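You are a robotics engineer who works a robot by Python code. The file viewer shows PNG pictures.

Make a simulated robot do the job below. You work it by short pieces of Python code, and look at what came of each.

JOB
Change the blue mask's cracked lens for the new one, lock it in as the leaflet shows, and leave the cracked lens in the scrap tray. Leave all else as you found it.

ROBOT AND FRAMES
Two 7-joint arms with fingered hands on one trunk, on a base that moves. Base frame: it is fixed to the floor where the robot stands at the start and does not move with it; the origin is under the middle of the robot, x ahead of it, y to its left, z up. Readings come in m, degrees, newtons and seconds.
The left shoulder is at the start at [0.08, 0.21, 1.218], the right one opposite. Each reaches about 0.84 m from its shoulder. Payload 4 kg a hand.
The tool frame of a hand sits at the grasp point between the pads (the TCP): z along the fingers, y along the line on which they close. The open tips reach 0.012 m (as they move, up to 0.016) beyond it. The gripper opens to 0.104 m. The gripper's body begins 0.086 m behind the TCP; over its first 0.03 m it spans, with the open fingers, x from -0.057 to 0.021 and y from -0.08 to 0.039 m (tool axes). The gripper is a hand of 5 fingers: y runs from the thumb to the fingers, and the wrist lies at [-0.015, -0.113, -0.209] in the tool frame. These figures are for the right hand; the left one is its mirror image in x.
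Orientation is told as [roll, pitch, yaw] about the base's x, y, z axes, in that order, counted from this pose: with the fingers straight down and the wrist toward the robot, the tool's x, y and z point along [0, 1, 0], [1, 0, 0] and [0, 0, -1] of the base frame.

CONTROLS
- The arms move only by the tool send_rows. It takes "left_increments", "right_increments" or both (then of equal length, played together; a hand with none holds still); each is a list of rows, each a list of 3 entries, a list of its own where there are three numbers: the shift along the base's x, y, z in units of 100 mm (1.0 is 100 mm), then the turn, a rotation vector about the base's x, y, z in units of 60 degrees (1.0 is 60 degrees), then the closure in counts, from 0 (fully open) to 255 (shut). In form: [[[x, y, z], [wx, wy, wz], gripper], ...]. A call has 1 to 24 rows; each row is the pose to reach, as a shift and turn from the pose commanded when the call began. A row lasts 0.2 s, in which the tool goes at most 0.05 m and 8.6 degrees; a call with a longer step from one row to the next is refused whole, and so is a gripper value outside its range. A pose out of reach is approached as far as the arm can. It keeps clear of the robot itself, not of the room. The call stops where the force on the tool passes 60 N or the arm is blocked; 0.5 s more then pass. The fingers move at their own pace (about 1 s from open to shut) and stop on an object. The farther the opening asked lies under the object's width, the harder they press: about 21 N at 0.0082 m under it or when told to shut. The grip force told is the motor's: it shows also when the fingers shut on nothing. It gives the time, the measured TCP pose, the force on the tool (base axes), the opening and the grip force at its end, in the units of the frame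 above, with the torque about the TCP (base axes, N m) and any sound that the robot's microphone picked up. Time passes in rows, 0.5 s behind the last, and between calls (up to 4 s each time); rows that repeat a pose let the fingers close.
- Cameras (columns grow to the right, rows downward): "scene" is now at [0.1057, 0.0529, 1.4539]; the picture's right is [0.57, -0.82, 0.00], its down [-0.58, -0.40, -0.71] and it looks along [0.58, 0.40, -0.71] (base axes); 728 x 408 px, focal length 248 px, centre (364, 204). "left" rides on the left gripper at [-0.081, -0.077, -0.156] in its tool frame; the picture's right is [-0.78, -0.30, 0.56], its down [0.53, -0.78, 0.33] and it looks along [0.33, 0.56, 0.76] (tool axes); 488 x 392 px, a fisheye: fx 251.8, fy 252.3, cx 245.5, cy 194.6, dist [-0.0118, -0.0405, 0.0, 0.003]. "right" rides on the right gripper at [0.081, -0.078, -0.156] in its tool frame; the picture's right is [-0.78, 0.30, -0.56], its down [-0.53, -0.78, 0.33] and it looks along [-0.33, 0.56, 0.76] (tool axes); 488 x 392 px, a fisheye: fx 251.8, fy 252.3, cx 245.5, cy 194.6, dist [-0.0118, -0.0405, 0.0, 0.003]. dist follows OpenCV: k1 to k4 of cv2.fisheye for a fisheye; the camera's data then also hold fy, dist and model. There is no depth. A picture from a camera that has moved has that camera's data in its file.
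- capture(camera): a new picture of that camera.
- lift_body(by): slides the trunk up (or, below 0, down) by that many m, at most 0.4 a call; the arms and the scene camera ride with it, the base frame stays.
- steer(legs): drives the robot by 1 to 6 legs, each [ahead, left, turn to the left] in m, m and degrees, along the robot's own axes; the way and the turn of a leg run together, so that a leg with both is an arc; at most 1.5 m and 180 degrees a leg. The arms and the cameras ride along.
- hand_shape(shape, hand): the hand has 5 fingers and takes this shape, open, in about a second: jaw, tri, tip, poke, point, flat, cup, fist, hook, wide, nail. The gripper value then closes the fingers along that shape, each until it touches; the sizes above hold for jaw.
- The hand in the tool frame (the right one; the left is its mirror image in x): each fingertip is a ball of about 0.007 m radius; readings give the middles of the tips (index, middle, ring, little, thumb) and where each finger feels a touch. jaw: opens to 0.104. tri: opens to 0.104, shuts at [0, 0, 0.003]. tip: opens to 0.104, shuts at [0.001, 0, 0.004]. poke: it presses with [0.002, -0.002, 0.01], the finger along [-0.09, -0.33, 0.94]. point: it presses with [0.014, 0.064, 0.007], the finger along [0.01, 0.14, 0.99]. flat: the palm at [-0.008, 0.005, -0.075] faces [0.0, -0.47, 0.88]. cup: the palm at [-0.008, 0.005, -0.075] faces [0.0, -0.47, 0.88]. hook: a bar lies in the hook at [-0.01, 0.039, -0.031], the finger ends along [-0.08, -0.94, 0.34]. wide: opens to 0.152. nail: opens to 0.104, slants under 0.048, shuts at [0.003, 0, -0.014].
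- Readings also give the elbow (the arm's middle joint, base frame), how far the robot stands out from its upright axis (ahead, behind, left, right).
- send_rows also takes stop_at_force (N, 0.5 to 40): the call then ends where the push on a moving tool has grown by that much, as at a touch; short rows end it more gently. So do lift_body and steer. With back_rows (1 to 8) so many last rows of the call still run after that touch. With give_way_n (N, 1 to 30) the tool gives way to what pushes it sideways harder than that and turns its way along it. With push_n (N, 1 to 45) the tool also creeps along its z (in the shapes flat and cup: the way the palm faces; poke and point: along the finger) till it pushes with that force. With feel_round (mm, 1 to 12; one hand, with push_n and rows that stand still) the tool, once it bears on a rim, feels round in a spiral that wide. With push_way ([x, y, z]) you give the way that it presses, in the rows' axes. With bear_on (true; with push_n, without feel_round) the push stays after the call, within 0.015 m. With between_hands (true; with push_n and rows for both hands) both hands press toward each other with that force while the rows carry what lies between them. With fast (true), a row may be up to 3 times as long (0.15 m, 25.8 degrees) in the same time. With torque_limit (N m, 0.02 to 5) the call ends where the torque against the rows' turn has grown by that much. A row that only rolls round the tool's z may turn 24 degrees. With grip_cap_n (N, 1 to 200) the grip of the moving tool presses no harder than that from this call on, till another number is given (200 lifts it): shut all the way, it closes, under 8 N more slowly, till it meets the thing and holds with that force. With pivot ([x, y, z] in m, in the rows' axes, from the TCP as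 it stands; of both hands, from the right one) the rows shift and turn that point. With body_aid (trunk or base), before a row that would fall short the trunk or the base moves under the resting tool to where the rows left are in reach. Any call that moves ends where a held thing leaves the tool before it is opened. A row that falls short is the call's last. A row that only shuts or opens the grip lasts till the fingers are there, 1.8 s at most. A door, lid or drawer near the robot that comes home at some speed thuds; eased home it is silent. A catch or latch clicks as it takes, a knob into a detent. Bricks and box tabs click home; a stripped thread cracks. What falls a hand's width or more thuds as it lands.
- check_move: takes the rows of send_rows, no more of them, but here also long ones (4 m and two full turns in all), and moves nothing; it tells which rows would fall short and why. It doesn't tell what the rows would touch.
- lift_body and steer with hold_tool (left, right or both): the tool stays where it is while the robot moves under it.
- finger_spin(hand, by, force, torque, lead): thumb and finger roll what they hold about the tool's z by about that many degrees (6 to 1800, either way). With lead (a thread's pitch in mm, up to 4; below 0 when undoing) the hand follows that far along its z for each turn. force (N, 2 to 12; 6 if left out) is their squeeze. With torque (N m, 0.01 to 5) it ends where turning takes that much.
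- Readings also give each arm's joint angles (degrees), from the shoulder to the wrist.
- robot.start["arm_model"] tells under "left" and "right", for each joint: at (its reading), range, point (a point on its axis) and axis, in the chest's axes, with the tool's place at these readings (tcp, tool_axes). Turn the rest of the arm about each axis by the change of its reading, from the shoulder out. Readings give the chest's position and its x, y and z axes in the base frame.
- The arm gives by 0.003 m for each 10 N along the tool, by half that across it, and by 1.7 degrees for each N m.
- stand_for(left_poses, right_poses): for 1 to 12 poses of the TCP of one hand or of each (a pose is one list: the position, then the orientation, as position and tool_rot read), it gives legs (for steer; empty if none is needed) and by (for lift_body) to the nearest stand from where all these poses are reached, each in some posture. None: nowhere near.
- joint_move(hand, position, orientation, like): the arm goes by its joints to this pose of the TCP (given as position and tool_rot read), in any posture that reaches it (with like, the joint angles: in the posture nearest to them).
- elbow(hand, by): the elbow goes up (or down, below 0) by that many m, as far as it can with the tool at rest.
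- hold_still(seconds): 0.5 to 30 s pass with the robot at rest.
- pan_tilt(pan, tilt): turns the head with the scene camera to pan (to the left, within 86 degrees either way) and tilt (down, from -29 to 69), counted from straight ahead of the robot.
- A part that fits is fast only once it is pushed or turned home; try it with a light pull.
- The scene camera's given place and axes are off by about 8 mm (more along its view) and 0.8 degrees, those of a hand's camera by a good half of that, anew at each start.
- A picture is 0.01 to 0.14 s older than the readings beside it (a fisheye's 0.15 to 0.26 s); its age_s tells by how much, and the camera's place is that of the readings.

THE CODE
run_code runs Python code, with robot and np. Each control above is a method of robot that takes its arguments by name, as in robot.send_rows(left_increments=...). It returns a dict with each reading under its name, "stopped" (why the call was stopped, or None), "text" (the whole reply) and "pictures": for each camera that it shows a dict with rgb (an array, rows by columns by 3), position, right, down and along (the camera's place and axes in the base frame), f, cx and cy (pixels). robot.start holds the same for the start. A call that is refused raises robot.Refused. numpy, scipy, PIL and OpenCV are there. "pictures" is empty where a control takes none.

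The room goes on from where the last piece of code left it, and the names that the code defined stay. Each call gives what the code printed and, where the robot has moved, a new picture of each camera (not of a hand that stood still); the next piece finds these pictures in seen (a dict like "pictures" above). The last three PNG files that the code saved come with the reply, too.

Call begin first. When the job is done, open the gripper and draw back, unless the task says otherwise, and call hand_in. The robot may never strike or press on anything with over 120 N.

Request:
begin()

```text
The code runs in /workdir/runs/start0.
clock: 0.0
left_position: [0.3504, 0.3533, 1.1179]
left_tool_rot: [-0.1, 0.1, 0.0]
left_force: [0.2, 0.0, 0.2]
left_torque: [-0.02, 0.0, 0.01]
left_opening: 0.1037
left_gripper_force: 0.2
left_shape: jaw
left_fingertips: [[-0.0062, 0.0575, 0.0026], [0.0106, 0.0597, 0.004], [0.0287, 0.0607, 0.0], [0.043, 0.057, -0.0188], [0.0003, -0.0591, 0.0016]]
left_joint angles: [-96.9, -66.6, 141.5, 124.0, 76.5, -111.3, 19.8]
left_elbow: [0.0994, 0.4787, 1.0843]
right_position: [0.4242, 0.0645, 1.1075]
right_tool_rot: [-0.1, 0.1, -0.1]
right_force: [0.4, -0.2, -0.5]
right_torque: [0.0, 0.01, 0.01]
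right_opening: 0.1036
right_gripper_force: 0.1
right_shape: jaw
right_fingertips: [[0.0062, 0.0581, 0.0034], [-0.0106, 0.0591, 0.0048], [-0.0279, 0.0596, 0.0003], [-0.0431, 0.0567, -0.0186], [-0.0002, -0.0589, 0.001]]
right_joint angles: [-66.4, 59.6, 22.8, 99.2, -52.7, -113.8, 9.0]
right_elbow: [0.1728, 0.0208, 1.0498]
trunk travel left (down, up): [-0.593, 0.247]
robot x, y, heading: [-0.0005, 0.0002, 0.2]
stands out: [0.499, 0.27, 0.55, 0.295]
chest position: [0.0029, 0.0015, 1.2173]
chest axes: [[1.0, 0.0, -0.0017], [0.0, 1.0, -0.0019], [0.0017, 0.0019, 1.0]]
head pan, tilt: [34.4, 45.0]
at 0 s; pictures: scene, right, left
```

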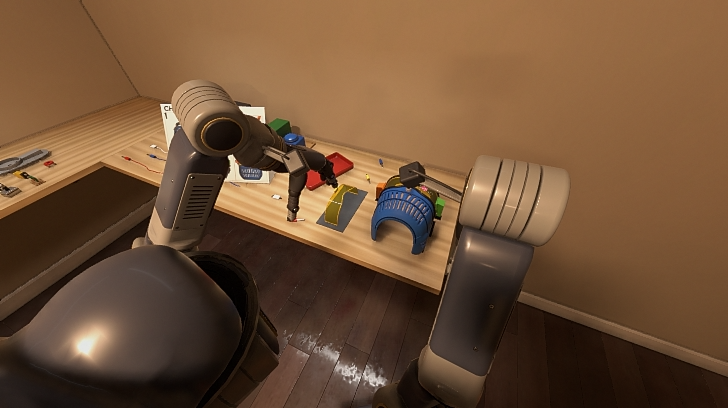

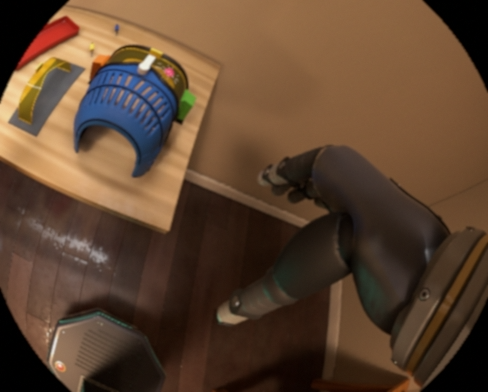

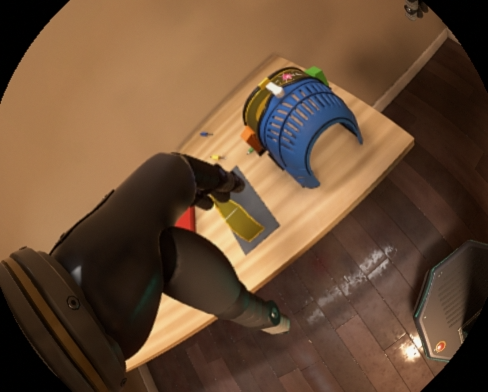

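```python
from PIL import Image
import cv2, json
print(robot.start.keys())
for k,v in robot.start['pictures'].items():
    print(k, {kk:(vv if kk!='rgb' else vv.shape) for kk,vv in v.items()})
def crop(pic, box, name, s=4):
    rgb = pic['rgb'] if isinstance(pic,dict) else pic
    im = Image.fromarray(np.asarray(rgb).astype(np.uint8)).crop(box)
    im = im.resize((int(im.width*s), int(im.height*s)), Image.BICUBIC)
    im.save(name)
P=robot.start['pictures']
crop(P['scene'],(140,70,480,300),'a.png',4)
crop(P['right'],(0,0,244,220),'b.png',4)
crop(P['left'],(170,30,430,290),'c.png',4)
print(robot.start['arm_model'])
```

```text
dict_keys(['stopped', 'text', 'clock', 'left_position', 'left_tool_rot', 'left_force', 'left_torque', 'left_opening', 'left_gripper_force', 'left_shape', 'left_fingertips', 'left_joint angles', 'left_elbow', 'right_position', 'right_tool_rot', 'right_force', 'right_torque', 'right_opening', 'right_gripper_force', 'right_shape', 'right_fingertips', 'right_joint angles', 'right_elbow', 'trunk travel left (down, up)', 'robot x, y, heading', 'stands out', 'chest position', 'chest axes', 'head pan, tilt', 'pictures', 'arm_model'])
scene {'position': array([0.1057, 0.0529, 1.4539]), 'right': array([ 5.654e-01, -8.248e-01,  6.000e-04]), 'down': array([-0.5844, -0.4011, -0.7054]), 'along': array([ 0.582 ,  0.3985, -0.7088]), 'f': 247.8, 'cx': 364.0, 'cy': 204.0, 'age_s': 0.051, 'rgb': (408, 728, 3)}
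right {'position': array([0.3471, 0.1483, 1.2637]), 'right': array([ 0.2966, -0.7756,  0.5571]), 'down': array([-0.7776, -0.5347, -0.3306]), 'along': array([ 0.5543, -0.3352, -0.7618]), 'f': 251.8, 'cx': 245.5, 'cy': 194.6, 'fy': 252.3, 'dist': array([-0.0118, -0.0405,  0.    ,  0.003 ]), 'model': 'fisheye', 'age_s': 0.201, 'rgb': (392, 488, 3)}
left {'position': array([0.2724, 0.2724, 1.2733]), 'right': array([-0.296 , -0.7777, -0.5546]), 'down': array([-0.7778,  0.5332, -0.3325]), 'along': array([ 0.5544,  0.3329, -0.7628]), 'f': 251.8, 'cx': 245.5, 'cy': 194.6, 'fy': 252.3, 'dist': array([-0.0118, -0.0405,  0.    ,  0.003 ]), 'model': 'fisheye', 'age_s': 0.243, 'rgb': (392, 488, 3)}
{'left': {'at': [-96.89, -66.56, 141.52, 124.03, 76.46, -111.32, 19.8], 'range': [[-107.0, 107.0], [-66.0, 124.0], [-147.0, 147.0], [2.0, 147.0], [-164.0, 164.0], [-115.0, 115.0], [-172.0, 172.0]], 'point': [[0.0778, 0.2076, 0.0706], [0.0779, 0.2077, 0.0006], [0.0879, 0.2898, -0.035], [0.098, 0.4765, -0.1325], [0.135, 0.4284, -0.0555], [0.2329, 0.3637, 0.1114], [0.2751, 0.3638, 0.0556]], 'axis': [[-0.0017, -0.0019, 1.0], [-0.9928, 0.1199, -0.0015], [-0.1107, -0.9116, 0.3958], [0.7484, -0.3385, -0.5703], [-0.4799, 0.3171, -0.818], [-0.2698, -0.9406, -0.2063], [-0.6031, -0.0019, 0.7977]], 'slides': [False, False, False, False, False, False, False], 'tcp': [0.3467, 0.3492, -0.0977], 'tool_axes': [[-0.0004, 1.0, 0.0021], [1.0, 0.0004, 0.0016], [0.0016, 0.0021, -1.0]]}, 'right': {'at': [-66.44, 59.62, 22.76, 99.22, -52.7, -113.77, 9.02], 'range': [[-107.0, 107.0], [-66.0, 124.0], [-147.0, 147.0], [2.0, 147.0], [-164.0, 164.0], [-115.0, 115.0], [-172.0, 172.0]], 'point': [[0.0778, -0.2124, 0.0698], [0.0779, -0.2123, -0.0002], [0.109, -0.141, -0.0455], [0.1708, 0.0198, -0.1672], [0.2081, 0.0168,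 -0.0766], [0.3055, 0.0456, 0.1004], [0.3477, 0.0458, 0.0446]], 'axis': [[0.0017, 0.0019, -1.0], [0.9166, -0.3997, 0.0008], [0.3457, 0.7917, -0.5037], [0.7676, -0.5473, -0.3335], [0.4774, 0.1411, 0.8673], [0.1249, -0.9879, 0.0919], [0.6036, 0.0022, -0.7973]], 'slides': [False, False, False, False, False, False, False], 'tcp': [0.4194, 0.0612, -0.1086], 'tool_axes': [[0.0, 1.0, 0.0027], [1.0, 0.0, 0.0023], [0.0023, 0.0027, -1.0]]}}
at 0 s; pictures: a.png, b.png, c.png
```

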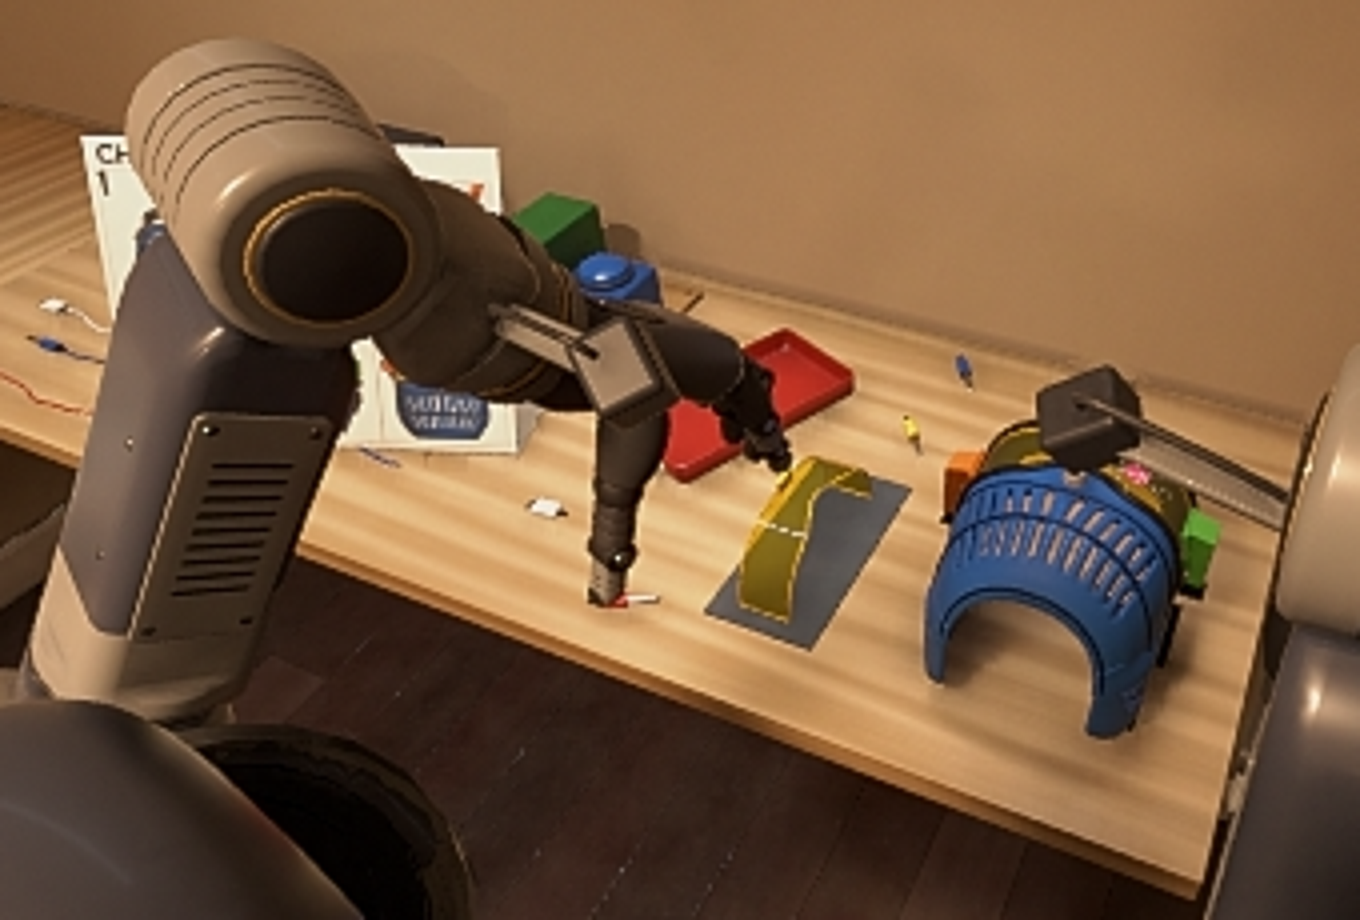

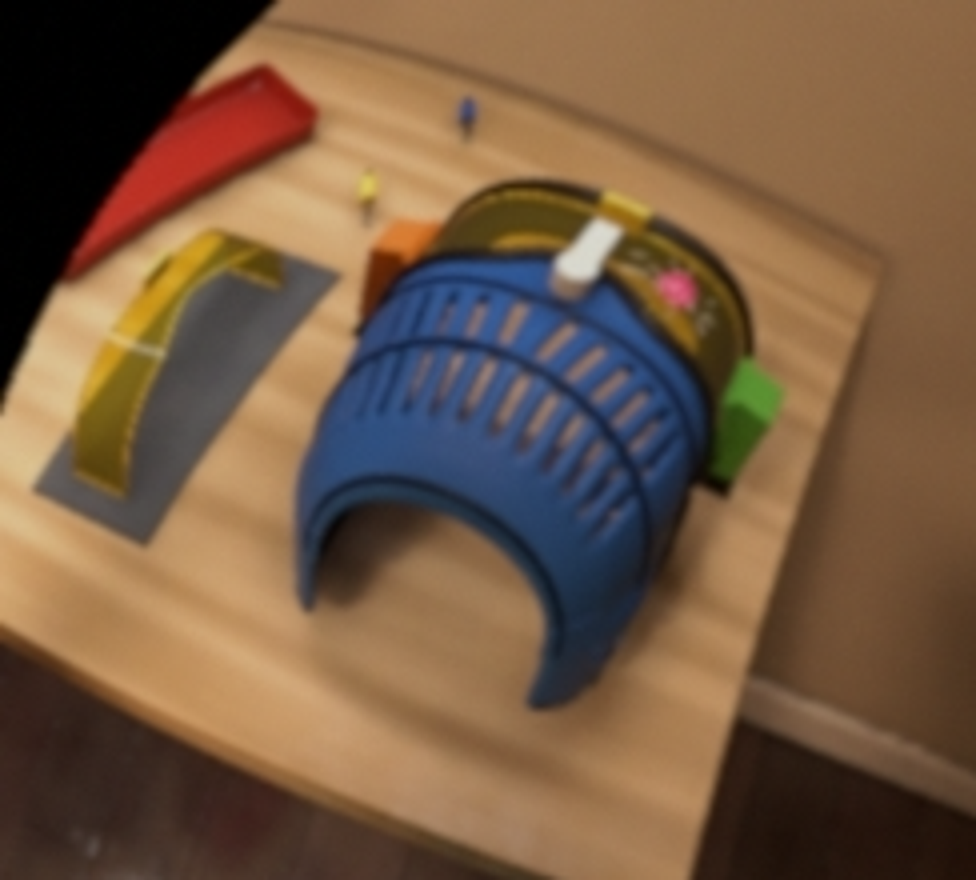

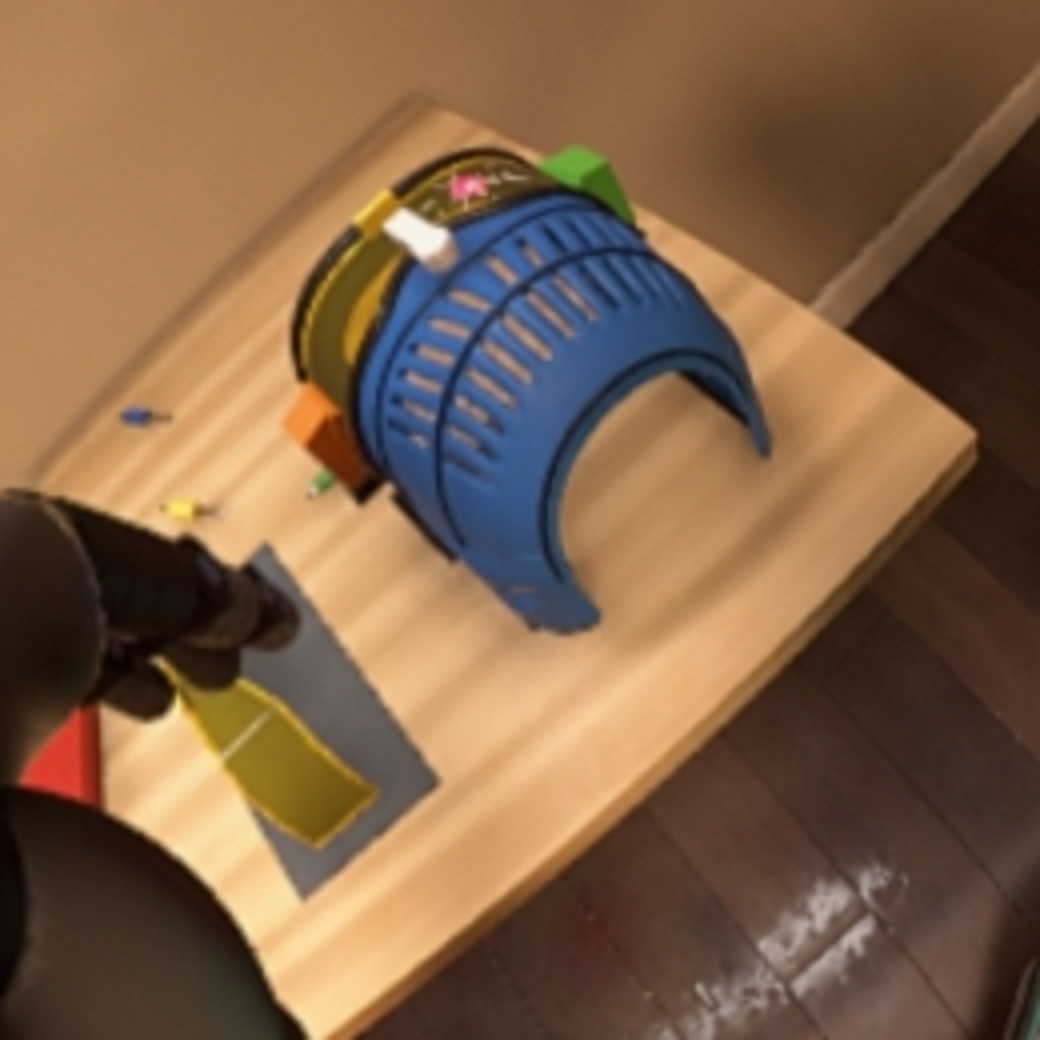

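```python
from scipy.spatial.transform import Rotation as Rot
def ray(pic,u,v):
    if pic.get('model')=='fisheye':
        K=np.array([[pic['f'],0,pic['cx']],[0,pic['fy'],pic['cy']],[0,0,1.]])
        x=(u-pic['cx'])/pic['f']; y=(v-pic['cy'])/pic['fy']
        td=np.hypot(x,y); k=pic['dist']; th=td
        for _ in range(30):
            f=th*(1+k[0]*th**2+k[1]*th**4+k[2]*th**6+k[3]*th**8)-td
            d=1+3*k[0]*th**2+5*k[1]*th**4+7*k[2]*th**6+9*k[3]*th**8
            th-=f/d
        if td<1e-9: c=np.array([0,0,1.])
        else: c=np.array([np.sin(th)*x/td,np.sin(th)*y/td,np.cos(th)])
    else:
        c=np.array([(u-pic['cx'])/pic['f'],(v-pic['cy'])/pic['f'],1.])
    d=c[0]*np.array(pic['right'])+c[1]*np.array(pic['down'])+c[2]*np.array(pic['along'])
    return np.array(pic['position']), d/np.linalg.norm(d)
def proj(pic,p):
    q=np.atleast_2d(np.array(p,float))-np.array(pic['position'])
    x=q@np.array(pic['right']);y=q@np.array(pic['down']);z=q@np.array(pic['along'])
    if pic.get('model')=='fisheye':
        r=np.hypot(x,y)+1e-12; th=np.arctan2(r,z);k=pic['dist']
        td=th*(1+k[0]*th**2+k[1]*th**4+k[2]*th**6+k[3]*th**8)
        o=np.stack([pic['cx']+pic['f']*td*x/r,pic['cy']+pic['fy']*td*y/r],1)
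    else:
        o=np.stack([pic['cx']+pic['f']*x/z,pic['cy']+pic['f']*y/z],1)
    return o[0] if np.ndim(p)==1 else o
def tri(*obs):
    A=np.zeros((3,3));b=np.zeros(3);rs=[]
    for pic,u,v in obs:
        o,d=ray(pic,u,v);M=np.eye(3)-np.outer(d,d);A+=M;b+=M@o;rs.append((o,M))
    p=np.linalg.solve(A,b)
    return p.round(4),[round(float(np.linalg.norm(M@(p-o))),4) for o,M in rs]
def onz(pic,u,v,z):
    o,d=ray(pic,u,v);return (o+d*(z-o[2])/d[2]).round(4)
S,Rr,L=P['scene'],P['right'],P['left']
def s_(x,y): return (S,140+x/4,70+y/4)
def r_(x,y): return (Rr,x/4,y/4)
def l_(x,y): return (L,170+x/4,30+y/4)
print('table corner',tri(s_(1200,880),(Rr,169,229),l_(976,432)))
print('table far corner',tri(r_(882,255),l_(425,100)))
print('mat c1',tri(s_(810,648),r_(145,545),l_(440,783)))
print('mat c2',tri(s_(706,611),r_(35,488),l_(303,900)))
print('mat c3',tri(s_(910,489),r_(340,273),l_(268,543)))
print('pink',tri(s_(1136,472),r_(678,289),l_(468,187)))
print('white',tri(r_(570,272),l_(437,240)))
print('green',tri(s_(1203,527),r_(755,390),l_(572,165)))
print('orange',tri(s_(963,462),r_(402,238),l_(308,415)))
print('chinL',tri(s_(935,682),r_(307,607),l_(597,622)))
print('chinR',tri(s_(1100,737),r_(535,706),l_(767,457)))
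print('tray c',tri(s_(787,330),r_(268,66)))
```

```text
table corner (array([0.5281, 0.0565, 0.7323]), [0.0038, 0.008, 0.0056])
table far corner (array([1.0405, 0.19  , 0.8006]), [0.0095, 0.0095])
mat c1 (array([0.5273, 0.4466, 0.7406]), [0.0088, 0.0066, 0.0039])
mat c2 (array([0.5028, 0.5538, 0.7471]), [0.0114, 0.005, 0.0074])
mat c3 (array([0.7603, 0.4921, 0.7462]), [0.012, 0.0095, 0.0027])
pink (array([0.702 , 0.2342, 0.9424]), [0.0101, 0.0104, 0.0006])
white (array([0.6337, 0.2665, 0.985 ]), [0.0035, 0.0035])
green (array([0.7213, 0.1758, 0.8984]), [0.0101, 0.0116, 0.0022])
orange (array([0.6683, 0.3755, 0.9076]), [0.0112, 0.0091, 0.0022])
chinL (array([0.5464, 0.3178, 0.7677]), [0.0056, 0.0084, 0.0029])
chinR (array([0.5836, 0.1793, 0.7532]), [0.005, 0.009, 0.0045])
tray c (array([0.8035, 0.6743, 0.8466]), [0.0034, 0.0034])
at 0 s; pictures: none, as the robot has not moved
```

```python
for n,(x,y) in dict(leafBR=(517,452),leafBmid=(350,445),edge1=(300,548),edge2=(1200,880),edge3=(0,428),back=(680,275),back2=(1310,425),trayA=(787,345),trayB=(853,388),trayC=(680,482)).items():
    print(n,onz(*s_(x,y),0.75))
for n,(x,y) in dict(corner=(100,162),backcorner=(140,97),leftedge=(0,211)).items():
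    print(n,onz(S,x,y,0.75))
r=robot.pan_tilt(pan=60,tilt=35)
print(r['text'])
```

```text
leafBR [0.556  0.8637 0.75  ]
leafBmid [0.4599 1.0248 0.75  ]
edge1 [0.3361 0.9254 0.75  ]
edge2 [0.5137 0.0576 0.75  ]
edge3 [0.2555 1.3748 0.75  ]
back [0.93  0.973 0.75 ]
back2 [1.0936 0.1635 0.75  ]
trayA [0.8827 0.7489 0.75  ]
trayB [0.8577 0.6293 0.75  ]
trayC [0.6208 0.6829 0.75  ]
corner [0.1996 1.6581 0.75  ]
backcorner [0.6679 2.3438 0.75  ]
leftedge [-0.15    1.5953  0.75  ]
clock: 1.3
left_position: [0.35, 0.3533, 1.118]
left_tool_rot: [-0.1, 0.2, 0.0]
left_force: [-0.3, 0.5, 0.3]
left_torque: [0.02, -0.01, 0.01]
left_opening: 0.1037
left_gripper_force: 0.0
left_shape: jaw
left_fingertips: [[-0.0062, 0.0575, 0.0026], [0.0106, 0.0597, 0.004], [0.0287, 0.0607, 0.0], [0.043, 0.057, -0.0188], [0.0003, -0.0591, 0.0016]]
left_joint angles: [-96.8, -66.6, 141.6, 124.0, 76.6, -111.4, 19.8]
left_elbow: [0.0994, 0.4787, 1.0843]
right_position: [0.4238, 0.0645, 1.1079]
right_tool_rot: [-0.1, 0.1, -0.1]
right_force: [0.0, -0.4, -0.8]
right_torque: [0.01, -0.02, 0.01]
right_opening: 0.1036
right_gripper_force: 0.1
right_shape: jaw
right_fingertips: [[0.0062, 0.0581, 0.0034], [-0.0106, 0.0591, 0.0048], [-0.0279, 0.0596, 0.0003], [-0.0431, 0.0567, -0.0186], [-0.0002, -0.0589, 0.001]]
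right_joint angles: [-66.4, 59.7, 22.7, 99.2, -52.8, -113.9, 9.0]
right_elbow: [0.1728, 0.0208, 1.0498]
trunk travel left (down, up): [-0.593, 0.247]
robot x, y, heading: [-0.0005, 0.0002, 0.2]
stands out: [0.499, 0.27, 0.55, 0.295]
chest position: [0.0029, 0.0015, 1.2173]
chest axes: [[1.0, 0.0, -0.0017], [0.0, 1.0, -0.0019], [0.0017, 0.0019, 1.0]]
head pan, tilt: [60.0, 35.1]
at 1 s; pictures: scene
```

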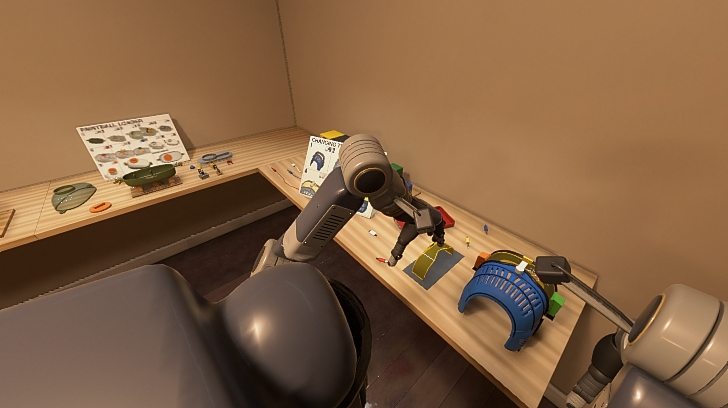

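```python
import time
R0=np.array([[0,1,0],[1,0,0],[0,0,-1.]]).T
def rpy2R(rpy): return Rot.from_euler('xyz',rpy,degrees=True).as_matrix()@R0
def R2rpy(R): return Rot.from_matrix(R@R0.T).as_euler('xyz',degrees=True)
ST={'last':r}
GR={'left':0,'right':0}
def upd(r):
    ST['last']=r; return r
def pose(h,r=None):
    r=r or ST['last']; return np.array(r[h+'_position'],float), rpy2R(r[h+'_tool_rot'])
def show(r=None,hs=('left','right')):
    r=r or ST['last']
    print('t',r['clock'],'stopped:',r['stopped'],'base',r['robot x, y, heading'],'trunk',r['trunk travel left (down, up)'])
    for h in hs:
        print(' ',h,r[h+'_position'],r[h+'_tool_rot'],'F',r[h+'_force'],'T',r[h+'_torque'],'open',r[h+'_opening'],'gf',r[h+'_gripper_force'],'J',r[h+'_joint angles'])
    known=set(robot.start.keys())
    for k in r:
        if k not in known: print('   +',k,r[k])
def mkrows(h,p,R,g=None,step=0.03,astep=6.0,n=None,g0=None):
    p0,Rc=pose(h)
    dp=np.array(p)-p0 if p is not None else np.zeros(3)
    rv=Rot.from_matrix(R@Rc.T).as_rotvec(degrees=True) if R is not None else np.zeros(3)
    if n is None: n=int(max(1,np.ceil(np.linalg.norm(dp)/step),np.ceil(np.linalg.norm(rv)/astep)))
    g=GR[h] if g is None else g
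    return [[(dp*(i+1)/n*10).tolist(),(rv*(i+1)/n/60).tolist(),int(g)] for i in range(n)]
def goto(h,p=None,R=None,g=None,step=0.03,astep=6.0,quiet=False,**kw):
    if g is not None: GR[h]=g
    while True:
        rows=mkrows(h,p,R,None,step,astep)
        more=len(rows)>24
        r=upd(robot.send_rows(**{h+'_increments':rows[:24]},**kw))
        if not more or r['stopped']: break
    if not quiet: show(r,(h,))
    return r
def rel(h,dp=(0,0,0),rv=(0,0,0),g=None,step=0.02,astep=6.0,n=None,hold=0,quiet=False,**kw):
    if g is not None: GR[h]=g
    dp=np.array(dp,float);rv=np.array(rv,float)
    if n is None: n=int(max(1,np.ceil(np.linalg.norm(dp)/step),np.ceil(np.linalg.norm(rv)/astep)))
    rows=[[(dp*(i+1)/n*10).tolist(),(rv*(i+1)/n/60).tolist(),int(GR[h])] for i in range(n)]
    rows+= [rows[-1]]*hold
    r=upd(robot.send_rows(**{h+'_increments':rows},**kw))
    if not quiet: show(r,(h,))
    return r
def chk(h,p,R):
    rows=mkrows(h,p,R,None,0.04,8)
    if len(rows)>24: rows=mkrows(h,p,R,n=24)
    r=robot.check_move(**{h+'_increments':rows})
    print(r['text'] if isinstance(r,dict) else r)
def cap(c):
    r=robot.capture(camera=c); return r['pictures'][c]
r=upd(robot.steer(legs=[[-0.12,0.5,0]])); show()
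r=upd(robot.pan_tilt(pan=45,tilt=35))
```

```text
t 5.1 stopped: None base [-0.1163, 0.5117, -0.1] trunk [-0.593, 0.247]
  left [0.2325, 0.8625, 1.1176] [-0.2, 0.1, 0.1] F [0.7, 0.2, 0.7] T [0.01, 0.0, -0.01] open 0.1037 gf 0.0 J [-96.9, -66.6, 141.5, 123.9, 76.5, -111.3, 19.8]
  right [0.304, 0.5757, 1.1079] [-0.2, 0.1, -0.1] F [-0.6, -0.5, 0.7] T [-0.02, 0.02, -0.02] open 0.1036 gf 0.0 J [-66.4, 59.7, 22.7, 99.1, -52.7, -113.8, 9.0]
at 6 s; pictures: scene, right, left
```

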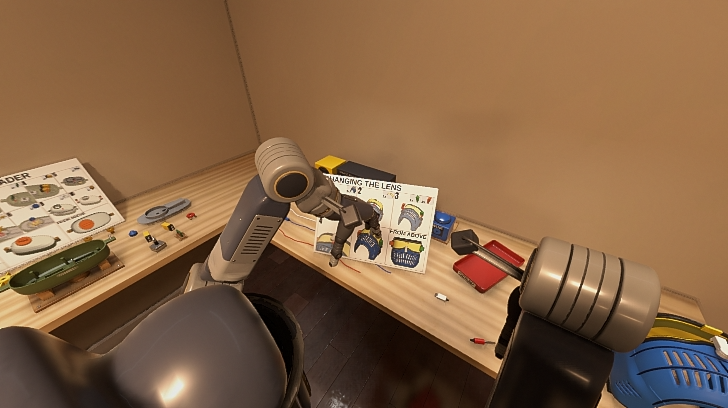

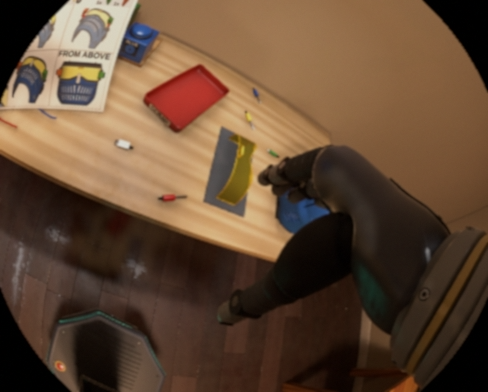

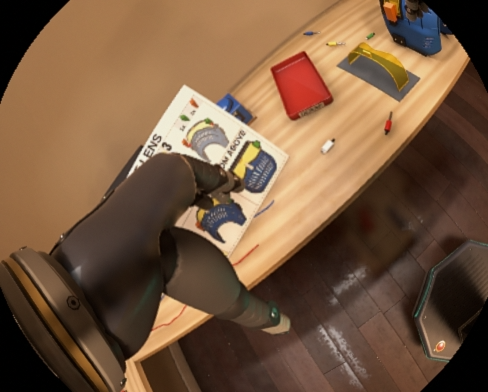

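```python
S2,R2,L2=seen['scene'],seen['right'],seen['left']
TR=tri((S2,438,188),(L2,185,85));BR=tri((S2,424,273),(L2,288,156),(R2,105,110));print(TR,BR)
print(onz(S2,314,251,0.75), onz(S2,424,273,0.75))
crop(S2,(300,160,460,290),'a.png',7)
# camera in tool frame
def camtool(pic,h,r):
    p,R=pose(h,r)
    return R.T@(pic['position']-p), R.T@np.stack([pic['right'],pic['down'],pic['along']],1)
CT={h:camtool(P[h],h,robot.start) for h in('left','right')}
print(CT)
```

```text
(array([0.6908, 0.9272, 1.0214]), [0.0079, 0.0079]) (array([0.5874, 0.8628, 0.7142]), [0.0076, 0.0013, 0.0084])
[0.3341 1.2135 0.75  ] [0.5516 0.8432 0.75  ]
{'left': (array([-0.08117086, -0.07827111, -0.15512219]), array([[-0.77672996,  0.53378188,  0.33422914],
       [-0.29503159, -0.77721849,  0.55573049],
       [ 0.55647227,  0.33292589,  0.76124905]])), 'right': (array([ 0.0833928 , -0.07751864, -0.15621073]), array([[-0.7760532 , -0.53547617, -0.33290365],
       [ 0.29698045, -0.7760874 ,  0.55621294],
       [-0.55626556,  0.33289012,  0.76141257]]))}
at 6 s; pictures: a.png
```

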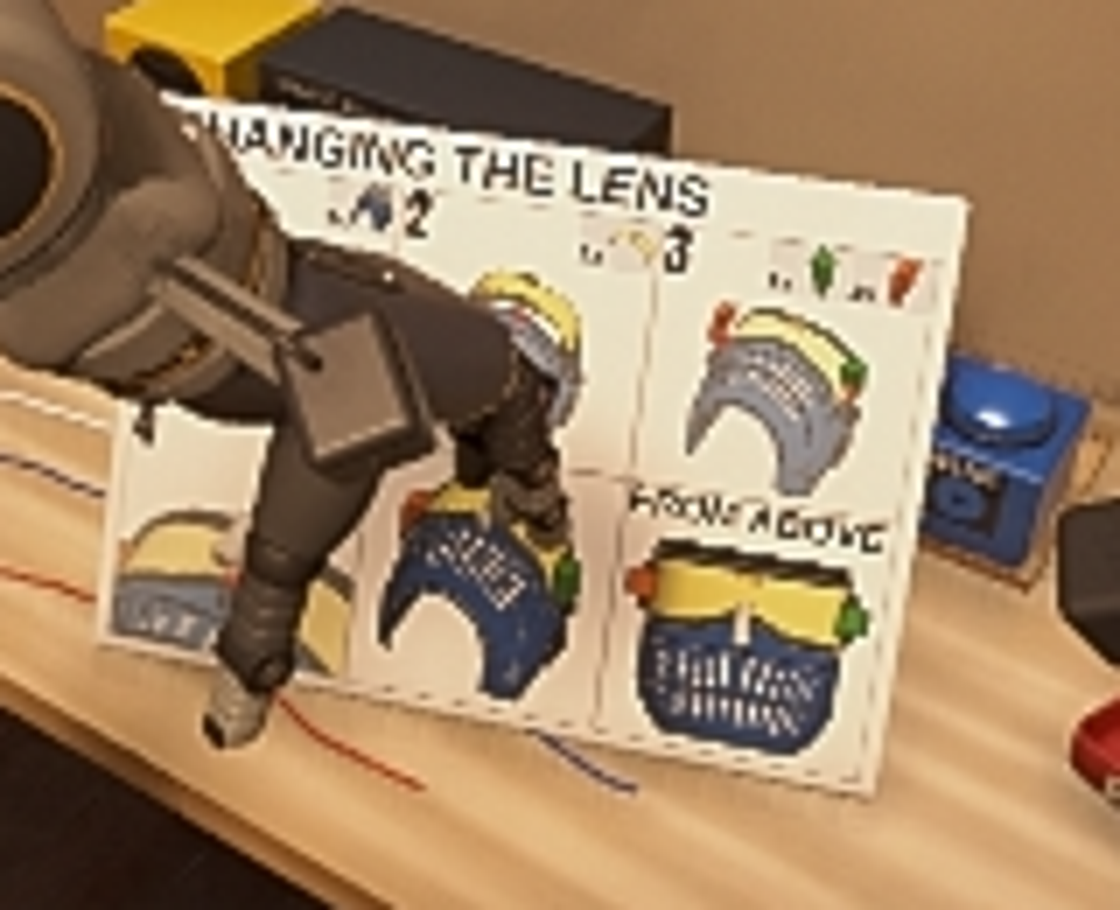

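```python
def campose(h,campos,target,uv=(245.5,194.6),Rnear=None,roll=0):
    # tool pose so that camera at campos sees target at pixel uv, closest to Rnear
    t,Rc=CT[h]
    pic=dict(P[h]);pic.update(position=np.zeros(3),right=Rc[:,0],down=Rc[:,1],along=Rc[:,2])
    _,dt=ray(pic,*uv)
    if Rnear is None: Rnear=pose(h)[1]
    dw=np.array(target,float)-np.array(campos,float);dw/=np.linalg.norm(dw)
    a=Rnear@dt; ax=np.cross(a,dw); ang=np.arctan2(np.linalg.norm(ax),a@dw)
    R=Rot.from_rotvec(ax/np.linalg.norm(ax)*ang).as_matrix()@Rnear
    R=Rot.from_rotvec(dw*np.radians(roll)).as_matrix()@R
    return np.array(campos)-R@t, R
LC=np.array([0.51,1.07,0.89]);LN=np.array([-0.76,-0.45,0.47])
p,R=campose('left',LC+0.33*LN+[0,0,0.03],LC,(340,170),rpy2R([0,-20,35]))
print(p,R2rpy(R),(p-LC)@LN)
for tip in [[0,0.06,0],[0,-0.06,0],[0.043,0.057,-0.02]]: print((p+R@np.array(tip)),((p+R@np.array(tip))-LC)@LN)
chk('left',p,R)
```

```text
[0.33563719 1.06598341 0.9748011 ] [ -1.71276821 -28.79746596  34.21475653] 0.1741797178367249
[0.37911721 1.09554878 1.003704  ] 0.14141485141057555
[0.29215717 1.03641805 0.9458982 ] 0.2069445842628742
[0.34498771 1.1250404  1.0186513 ] 0.16110726771172512
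every row is in reach
left fingertips at the last pose, as now bent (base frame): [[0.381, 1.09, 1.001], [0.373, 1.104, 1.0], [0.362, 1.118, 1.004], [0.344, 1.124, 1.018], [0.293, 1.037, 0.945]]
at 6 s; pictures: scene
```

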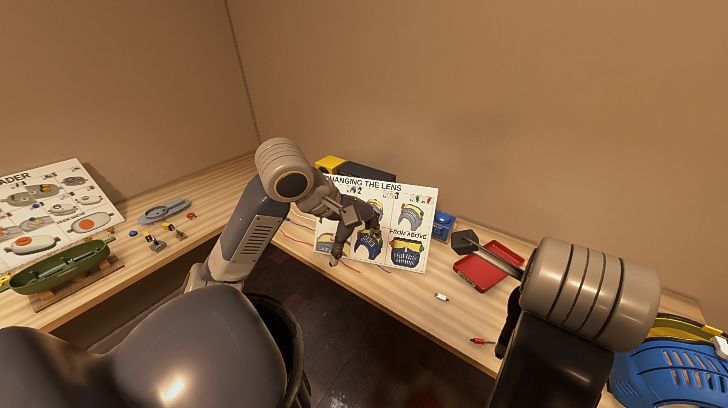

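```python
goto('left',p,R)
robot.hold_still(seconds=0.5)
def rectify(pic,center,ux,uy,w,h,name=None,ppm=3000):
    W=int(w*ppm);H=int(h*ppm)
    xs=(np.arange(W)-W/2)/ppm;ys=(np.arange(H)-H/2)/ppm
    X,Y=np.meshgrid(xs,ys)
    pts=np.array(center)+X.reshape(-1,1)*np.array(ux)+Y.reshape(-1,1)*np.array(uy)
    uv=proj(pic,pts).reshape(H,W,2).astype(np.float32)
    im=cv2.remap(np.asarray(pic['rgb']).astype(np.uint8),uv[...,0],uv[...,1],cv2.INTER_CUBIC)
    if name: Image.fromarray(im).save(name)
    return im
UX=np.array([0.507,-0.862,0]);UY=np.cross(UX,LN);UY/=np.linalg.norm(UY)
if UY[2]>0: UY=-UY
pl=cap('left')
rectify(pl,LC,UX,UY,0.52,0.42,'a.png',2600);
```

```text
t 9.1 stopped: None base [-0.1163, 0.5117, -0.1] trunk [-0.593, 0.247]
  left [0.3343, 1.0652, 0.9741] [-1.4, -28.6, 33.9] F [0.0, 0.0, -0.6] T [0.0, 0.0, -0.01] open 0.1037 gf 0.1 J [-80.0, -31.0, 118.2, 104.5, 24.0, -51.2, 7.7]
   + left joints allow a turn about the tool's z of [130.0, -90.0]
at 10 s; pictures: scene, left, a.png
```

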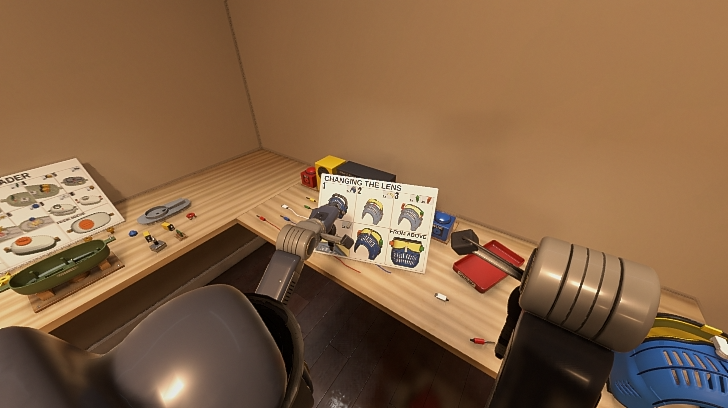

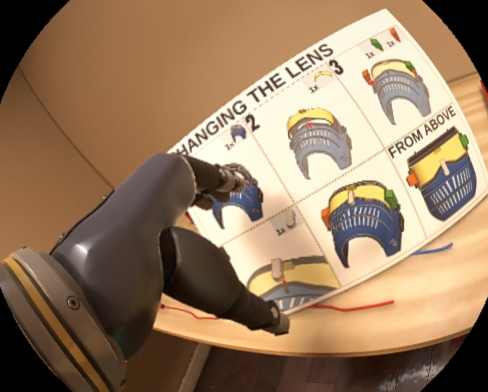

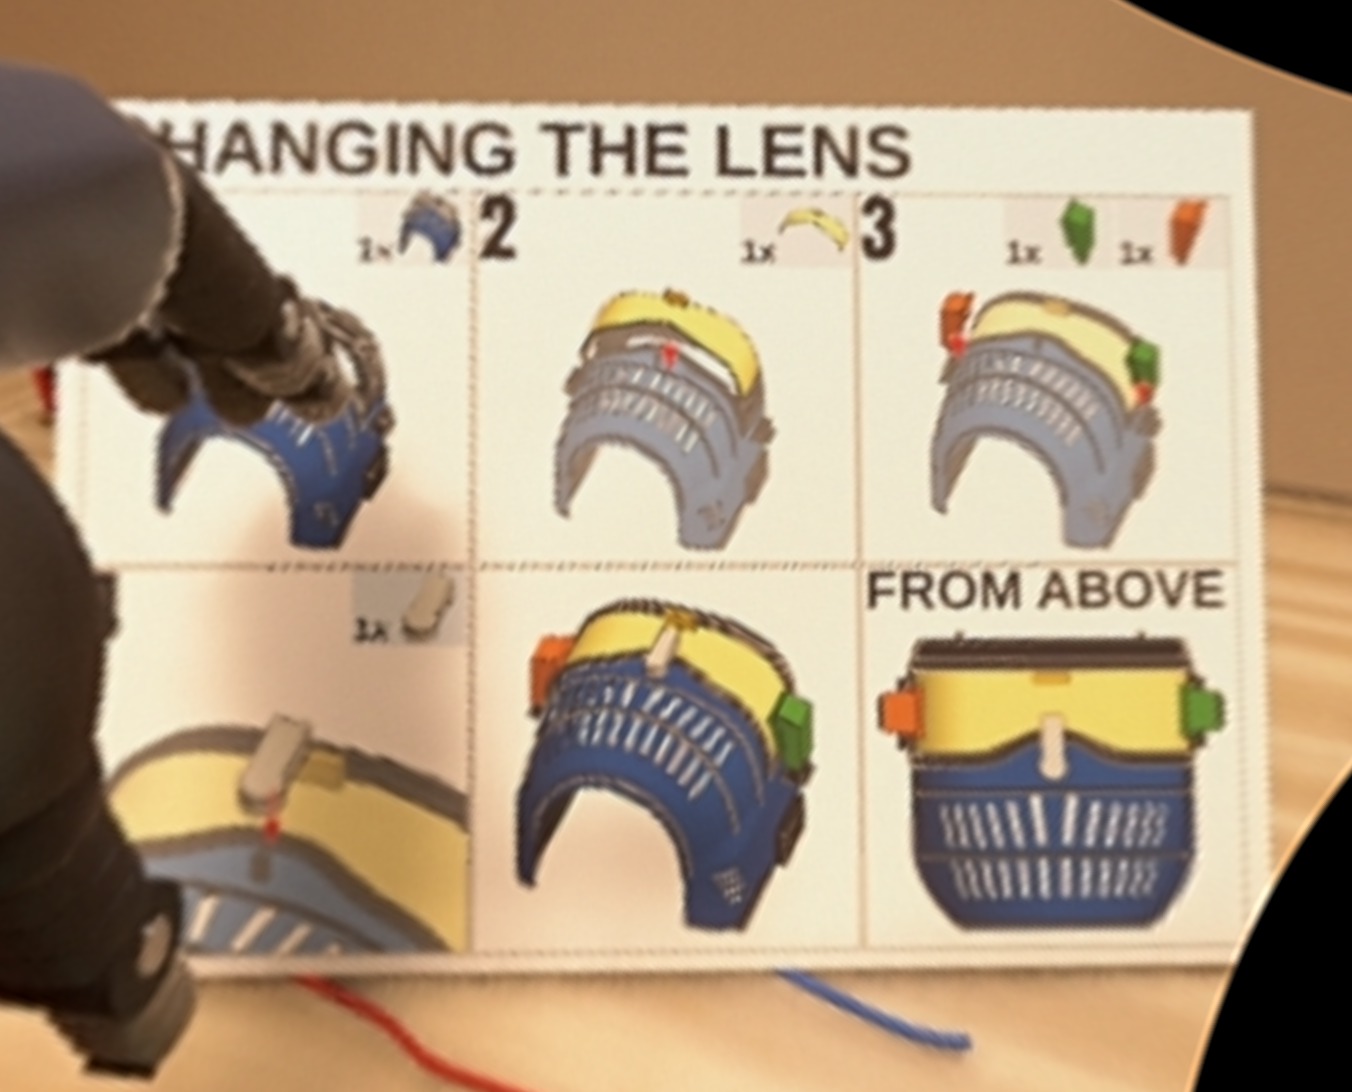

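```python
def LP(x,y): return LC+(x-676)/2600*UX+(y-546)/2600*UY
tg=LP(270,760)
p,R=campose('left',tg+0.245*LN+[0,0,0.02],tg,(330,150),pose('left')[1])
tips=[p+R@np.array(t) for t in [[0,0.06,0.01],[0,-0.06,0.01],[0.043,0.057,-0.01]]]
print(p,R2rpy(R),[(t.round(3),round((t-LC)@LN,3)) for t in tips])
tg2=LP(950,400)
p2,R2_=campose('left',tg2+0.245*LN+[0,0,0.0],tg2,(320,160),pose('left')[1])
tips=[p2+R2_@np.array(t) for t in [[0,0.06,0.01],[0,-0.06,0.01],[0.043,0.057,-0.01]]]
print(p2,R2rpy(R2_),[(t.round(3),round((t-LC)@LN,3)) for t in tips])
```

```text
[0.27974568 1.21593231 0.84220994] [ -0.88838932 -24.30828462  34.00609013] [(array([0.329, 1.249, 0.858]), np.float64(0.042)), (array([0.238, 1.188, 0.808]), np.float64(0.116)), (array([0.295, 1.279, 0.874]), np.float64(0.062))]
[0.4840209  1.02171333 0.9533713 ] [ -2.89402379 -28.91607531  32.18441705] [(array([0.533, 1.052, 0.974]), np.float64(0.03)), (array([0.444, 0.996, 0.916]), np.float64(0.096)), (array([0.5  , 1.083, 0.988]), np.float64(0.048))]
at 10 s; pictures: none, as the robot has not moved
```

```python
goto('left',p+0.035*LN+[0,0,0.02],R)
robot.hold_still(seconds=0.5)
pl1=cap('left');rectify(pl1,LP(300,600),UX,UY,0.30,0.34,'a.png',3400)
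goto('left',p2+0.035*LN,R2_)
robot.hold_still(seconds=0.5)
pl2=cap('left');rectify(pl2,LP(870,560),UX,UY,0.33,0.33,'b.png',3800);
```

```text
t 11.6 stopped: None base [-0.1163, 0.5117, -0.1] trunk [-0.593, 0.247]
  left [0.2514, 1.2013, 0.8797] [-1.4, -24.9, 34.5] F [0.1, -0.2, 0.3] T [-0.04, 0.01, 0.0] open 0.1037 gf 0.1 J [-69.6, -40.5, 115.8, 75.3, 60.5, -36.2, -26.7]
   + left joints allow a turn about the tool's z of [90.0, -140.0]
t 14.7 stopped: None base [-0.1163, 0.5117, -0.1] trunk [-0.593, 0.247]
  left [0.4588, 1.0054, 0.9697] [-2.8, -28.5, 32.1] F [-0.2, 0.3, 0.7] T [-0.02, 0.02, 0.02] open 0.1037 gf 0.1 J [-102.6, -45.7, 110.7, 91.9, 8.7, -49.2, 40.3]
   + left joints allow a turn about the tool's z of [30.0, -20.0]
at 15 s; pictures: scene, left, a.png, b.png
```

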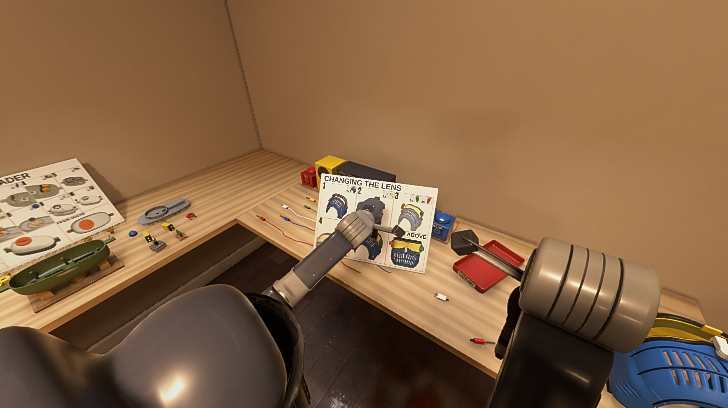

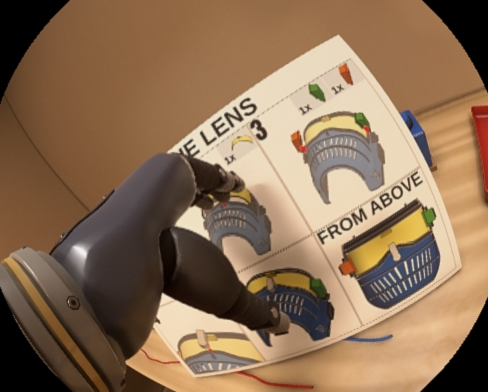

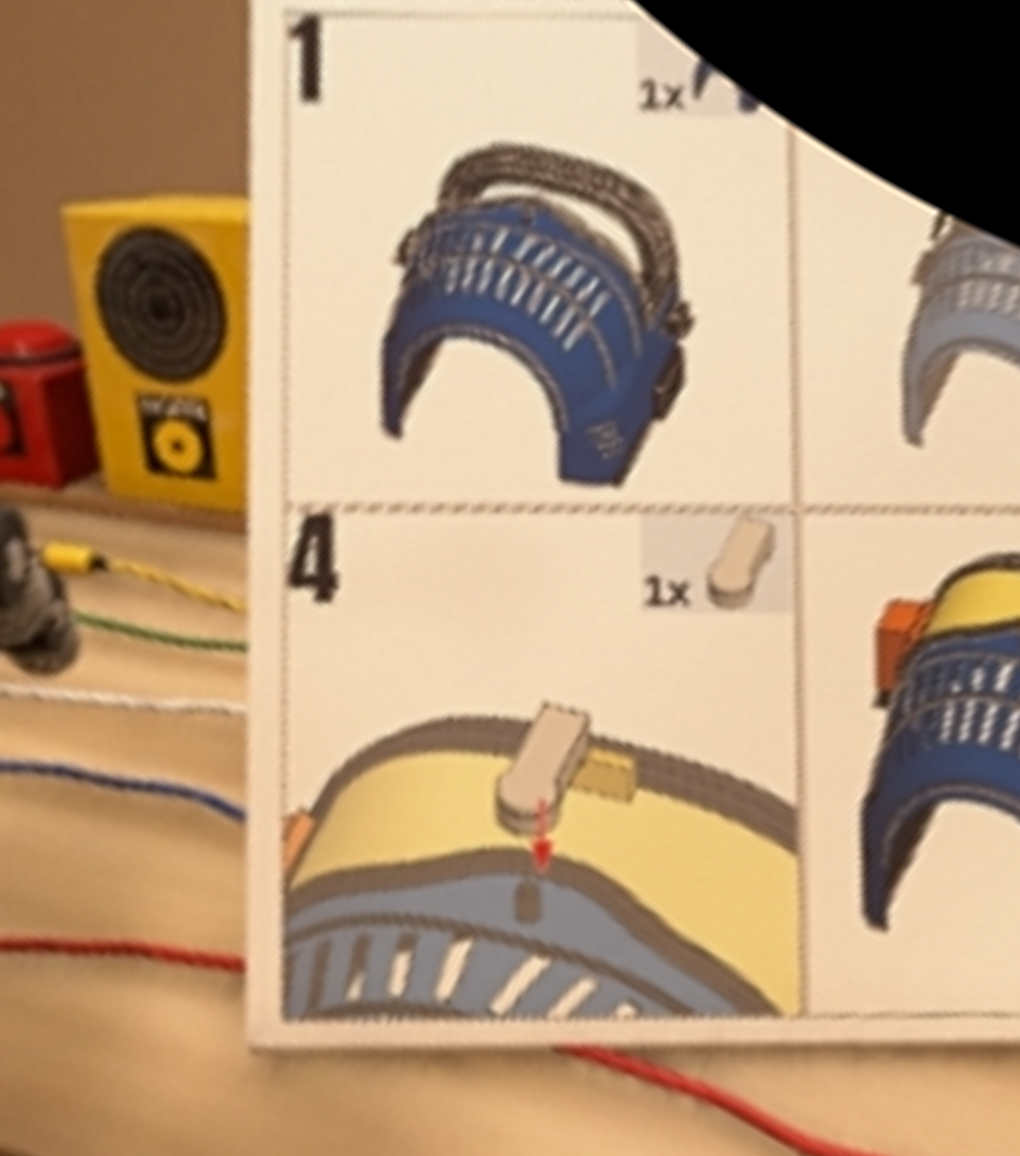

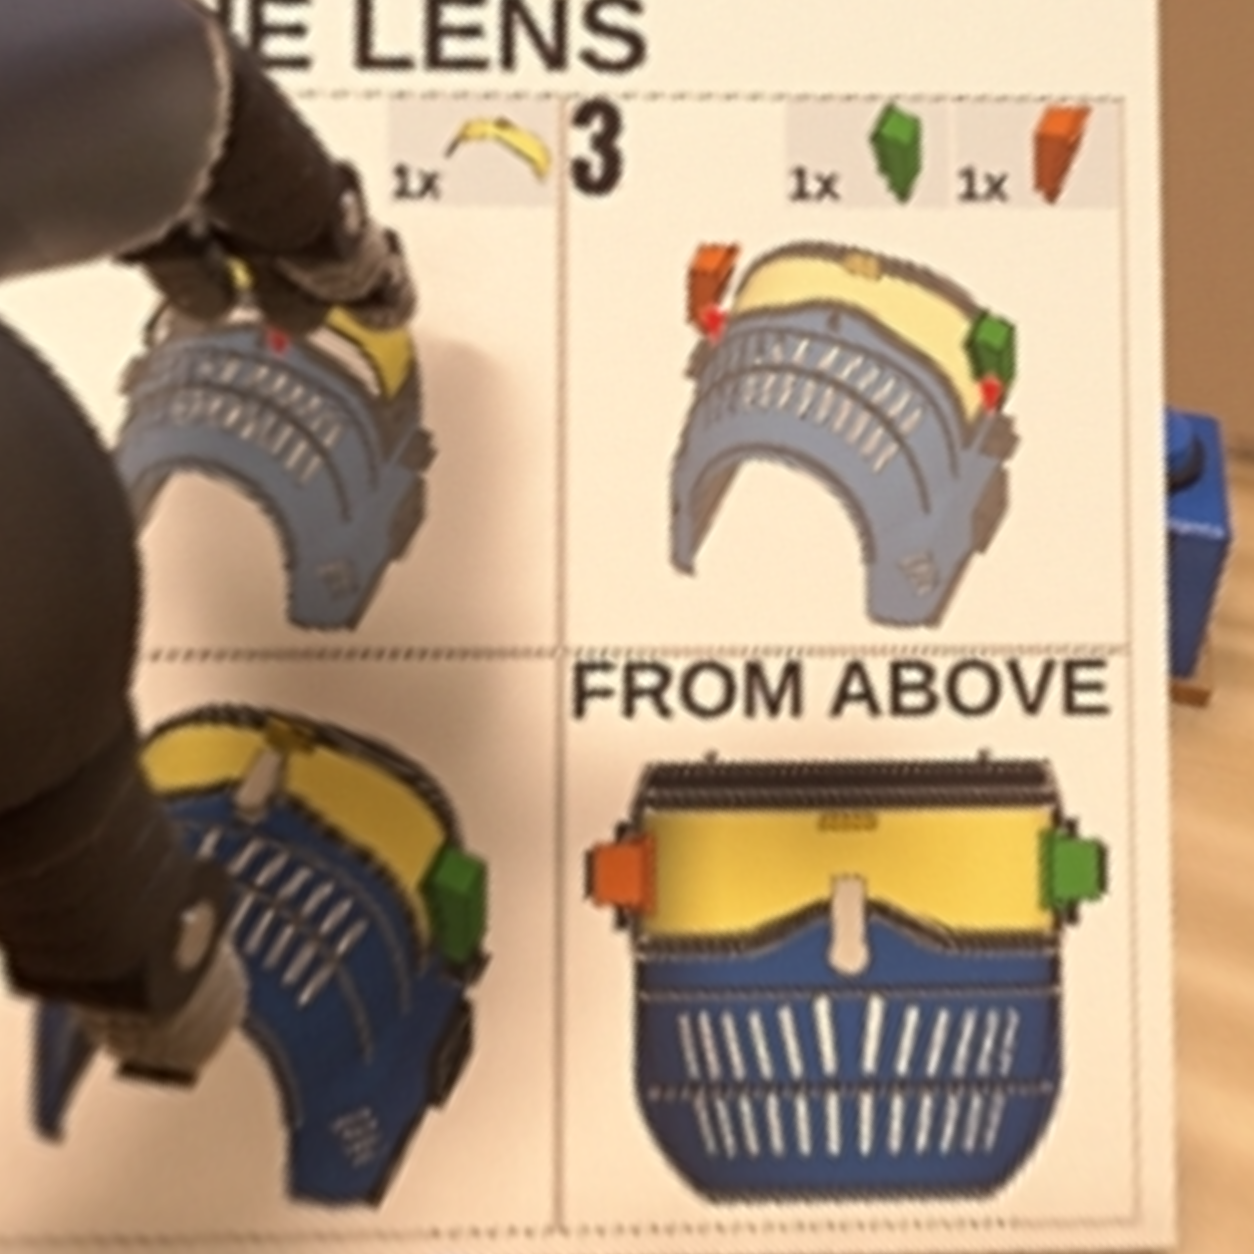

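```python
goto('left',[0.27,0.85,1.12],rpy2R([0,-15,0]))
r=upd(robot.lift_body(by=0.08));show()
def drive_to(x,y,hd,**kw):
    bx,by,bh=ST['last']['robot x, y, heading']
    c,s=np.cos(np.radians(bh)),np.sin(np.radians(bh))
    dx,dy=x-bx,y-by
    legs=[[c*dx+s*dy,-s*dx+c*dy,0]]
    if abs(hd-bh)>0.7: legs.append([0,0,hd-bh])
    r=upd(robot.steer(legs=legs,**kw));show();return r
drive_to(0.10,0.17,15)
r=upd(robot.pan_tilt(pan=0,tilt=45))
```

```text
t 17.9 stopped: None base [-0.1163, 0.5117, -0.1] trunk [-0.593, 0.247]
  left [0.2717, 0.8494, 1.1204] [0.1, -15.1, -0.4] F [0.5, -0.1, 0.0] T [0.01, 0.03, -0.05] open 0.1037 gf 0.1 J [-86.6, -65.8, 129.7, 130.3, 71.7, -87.3, 20.4]
   + left joints allow a turn about the tool's z of [80.0, -30.0]
t 19.4 stopped: None base [-0.1163, 0.5117, -0.1] trunk [-0.673, 0.167]
  left [0.271, 0.8486, 1.2014] [0.1, -15.1, -0.1] F [-0.3, 0.6, -0.6] T [-0.01, -0.02, 0.0] open 0.1037 gf 0.2 J [-87.0, -65.2, 130.1, 130.2, 71.3, -88.0, 20.2]
  right [0.3052, 0.5744, 1.1872] [-0.1, 0.1, -0.1] F [0.4, -0.3, 0.2] T [-0.01, -0.01, -0.06] open 0.1036 gf 0.0 J [-66.5, 59.6, 22.8, 99.1, -52.7, -113.8, 9.0]
t 22.9 stopped: None base [0.0976, 0.1712, 14.8] trunk [-0.672, 0.168]
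  left [0.3884, 0.5988, 1.2005] [0.3, -15.1, 14.7] F [0.7, -0.4, 0.2] T [0.02, 0.03, 0.02] open 0.1037 gf 0.1 J [-87.2, -65.3, 130.1, 130.3, 71.3, -88.0, 20.3]
  right [0.4931, 0.3424, 1.1863] [-0.2, 0.2, 15.0] F [0.1, 0.1, -0.7] T [0.02, 0.02, -0.02] open 0.1036 gf 0.1 J [-66.4, 59.8, 22.8, 99.1, -52.8, -113.8, 8.9]
at 24 s; pictures: scene, right, left
```

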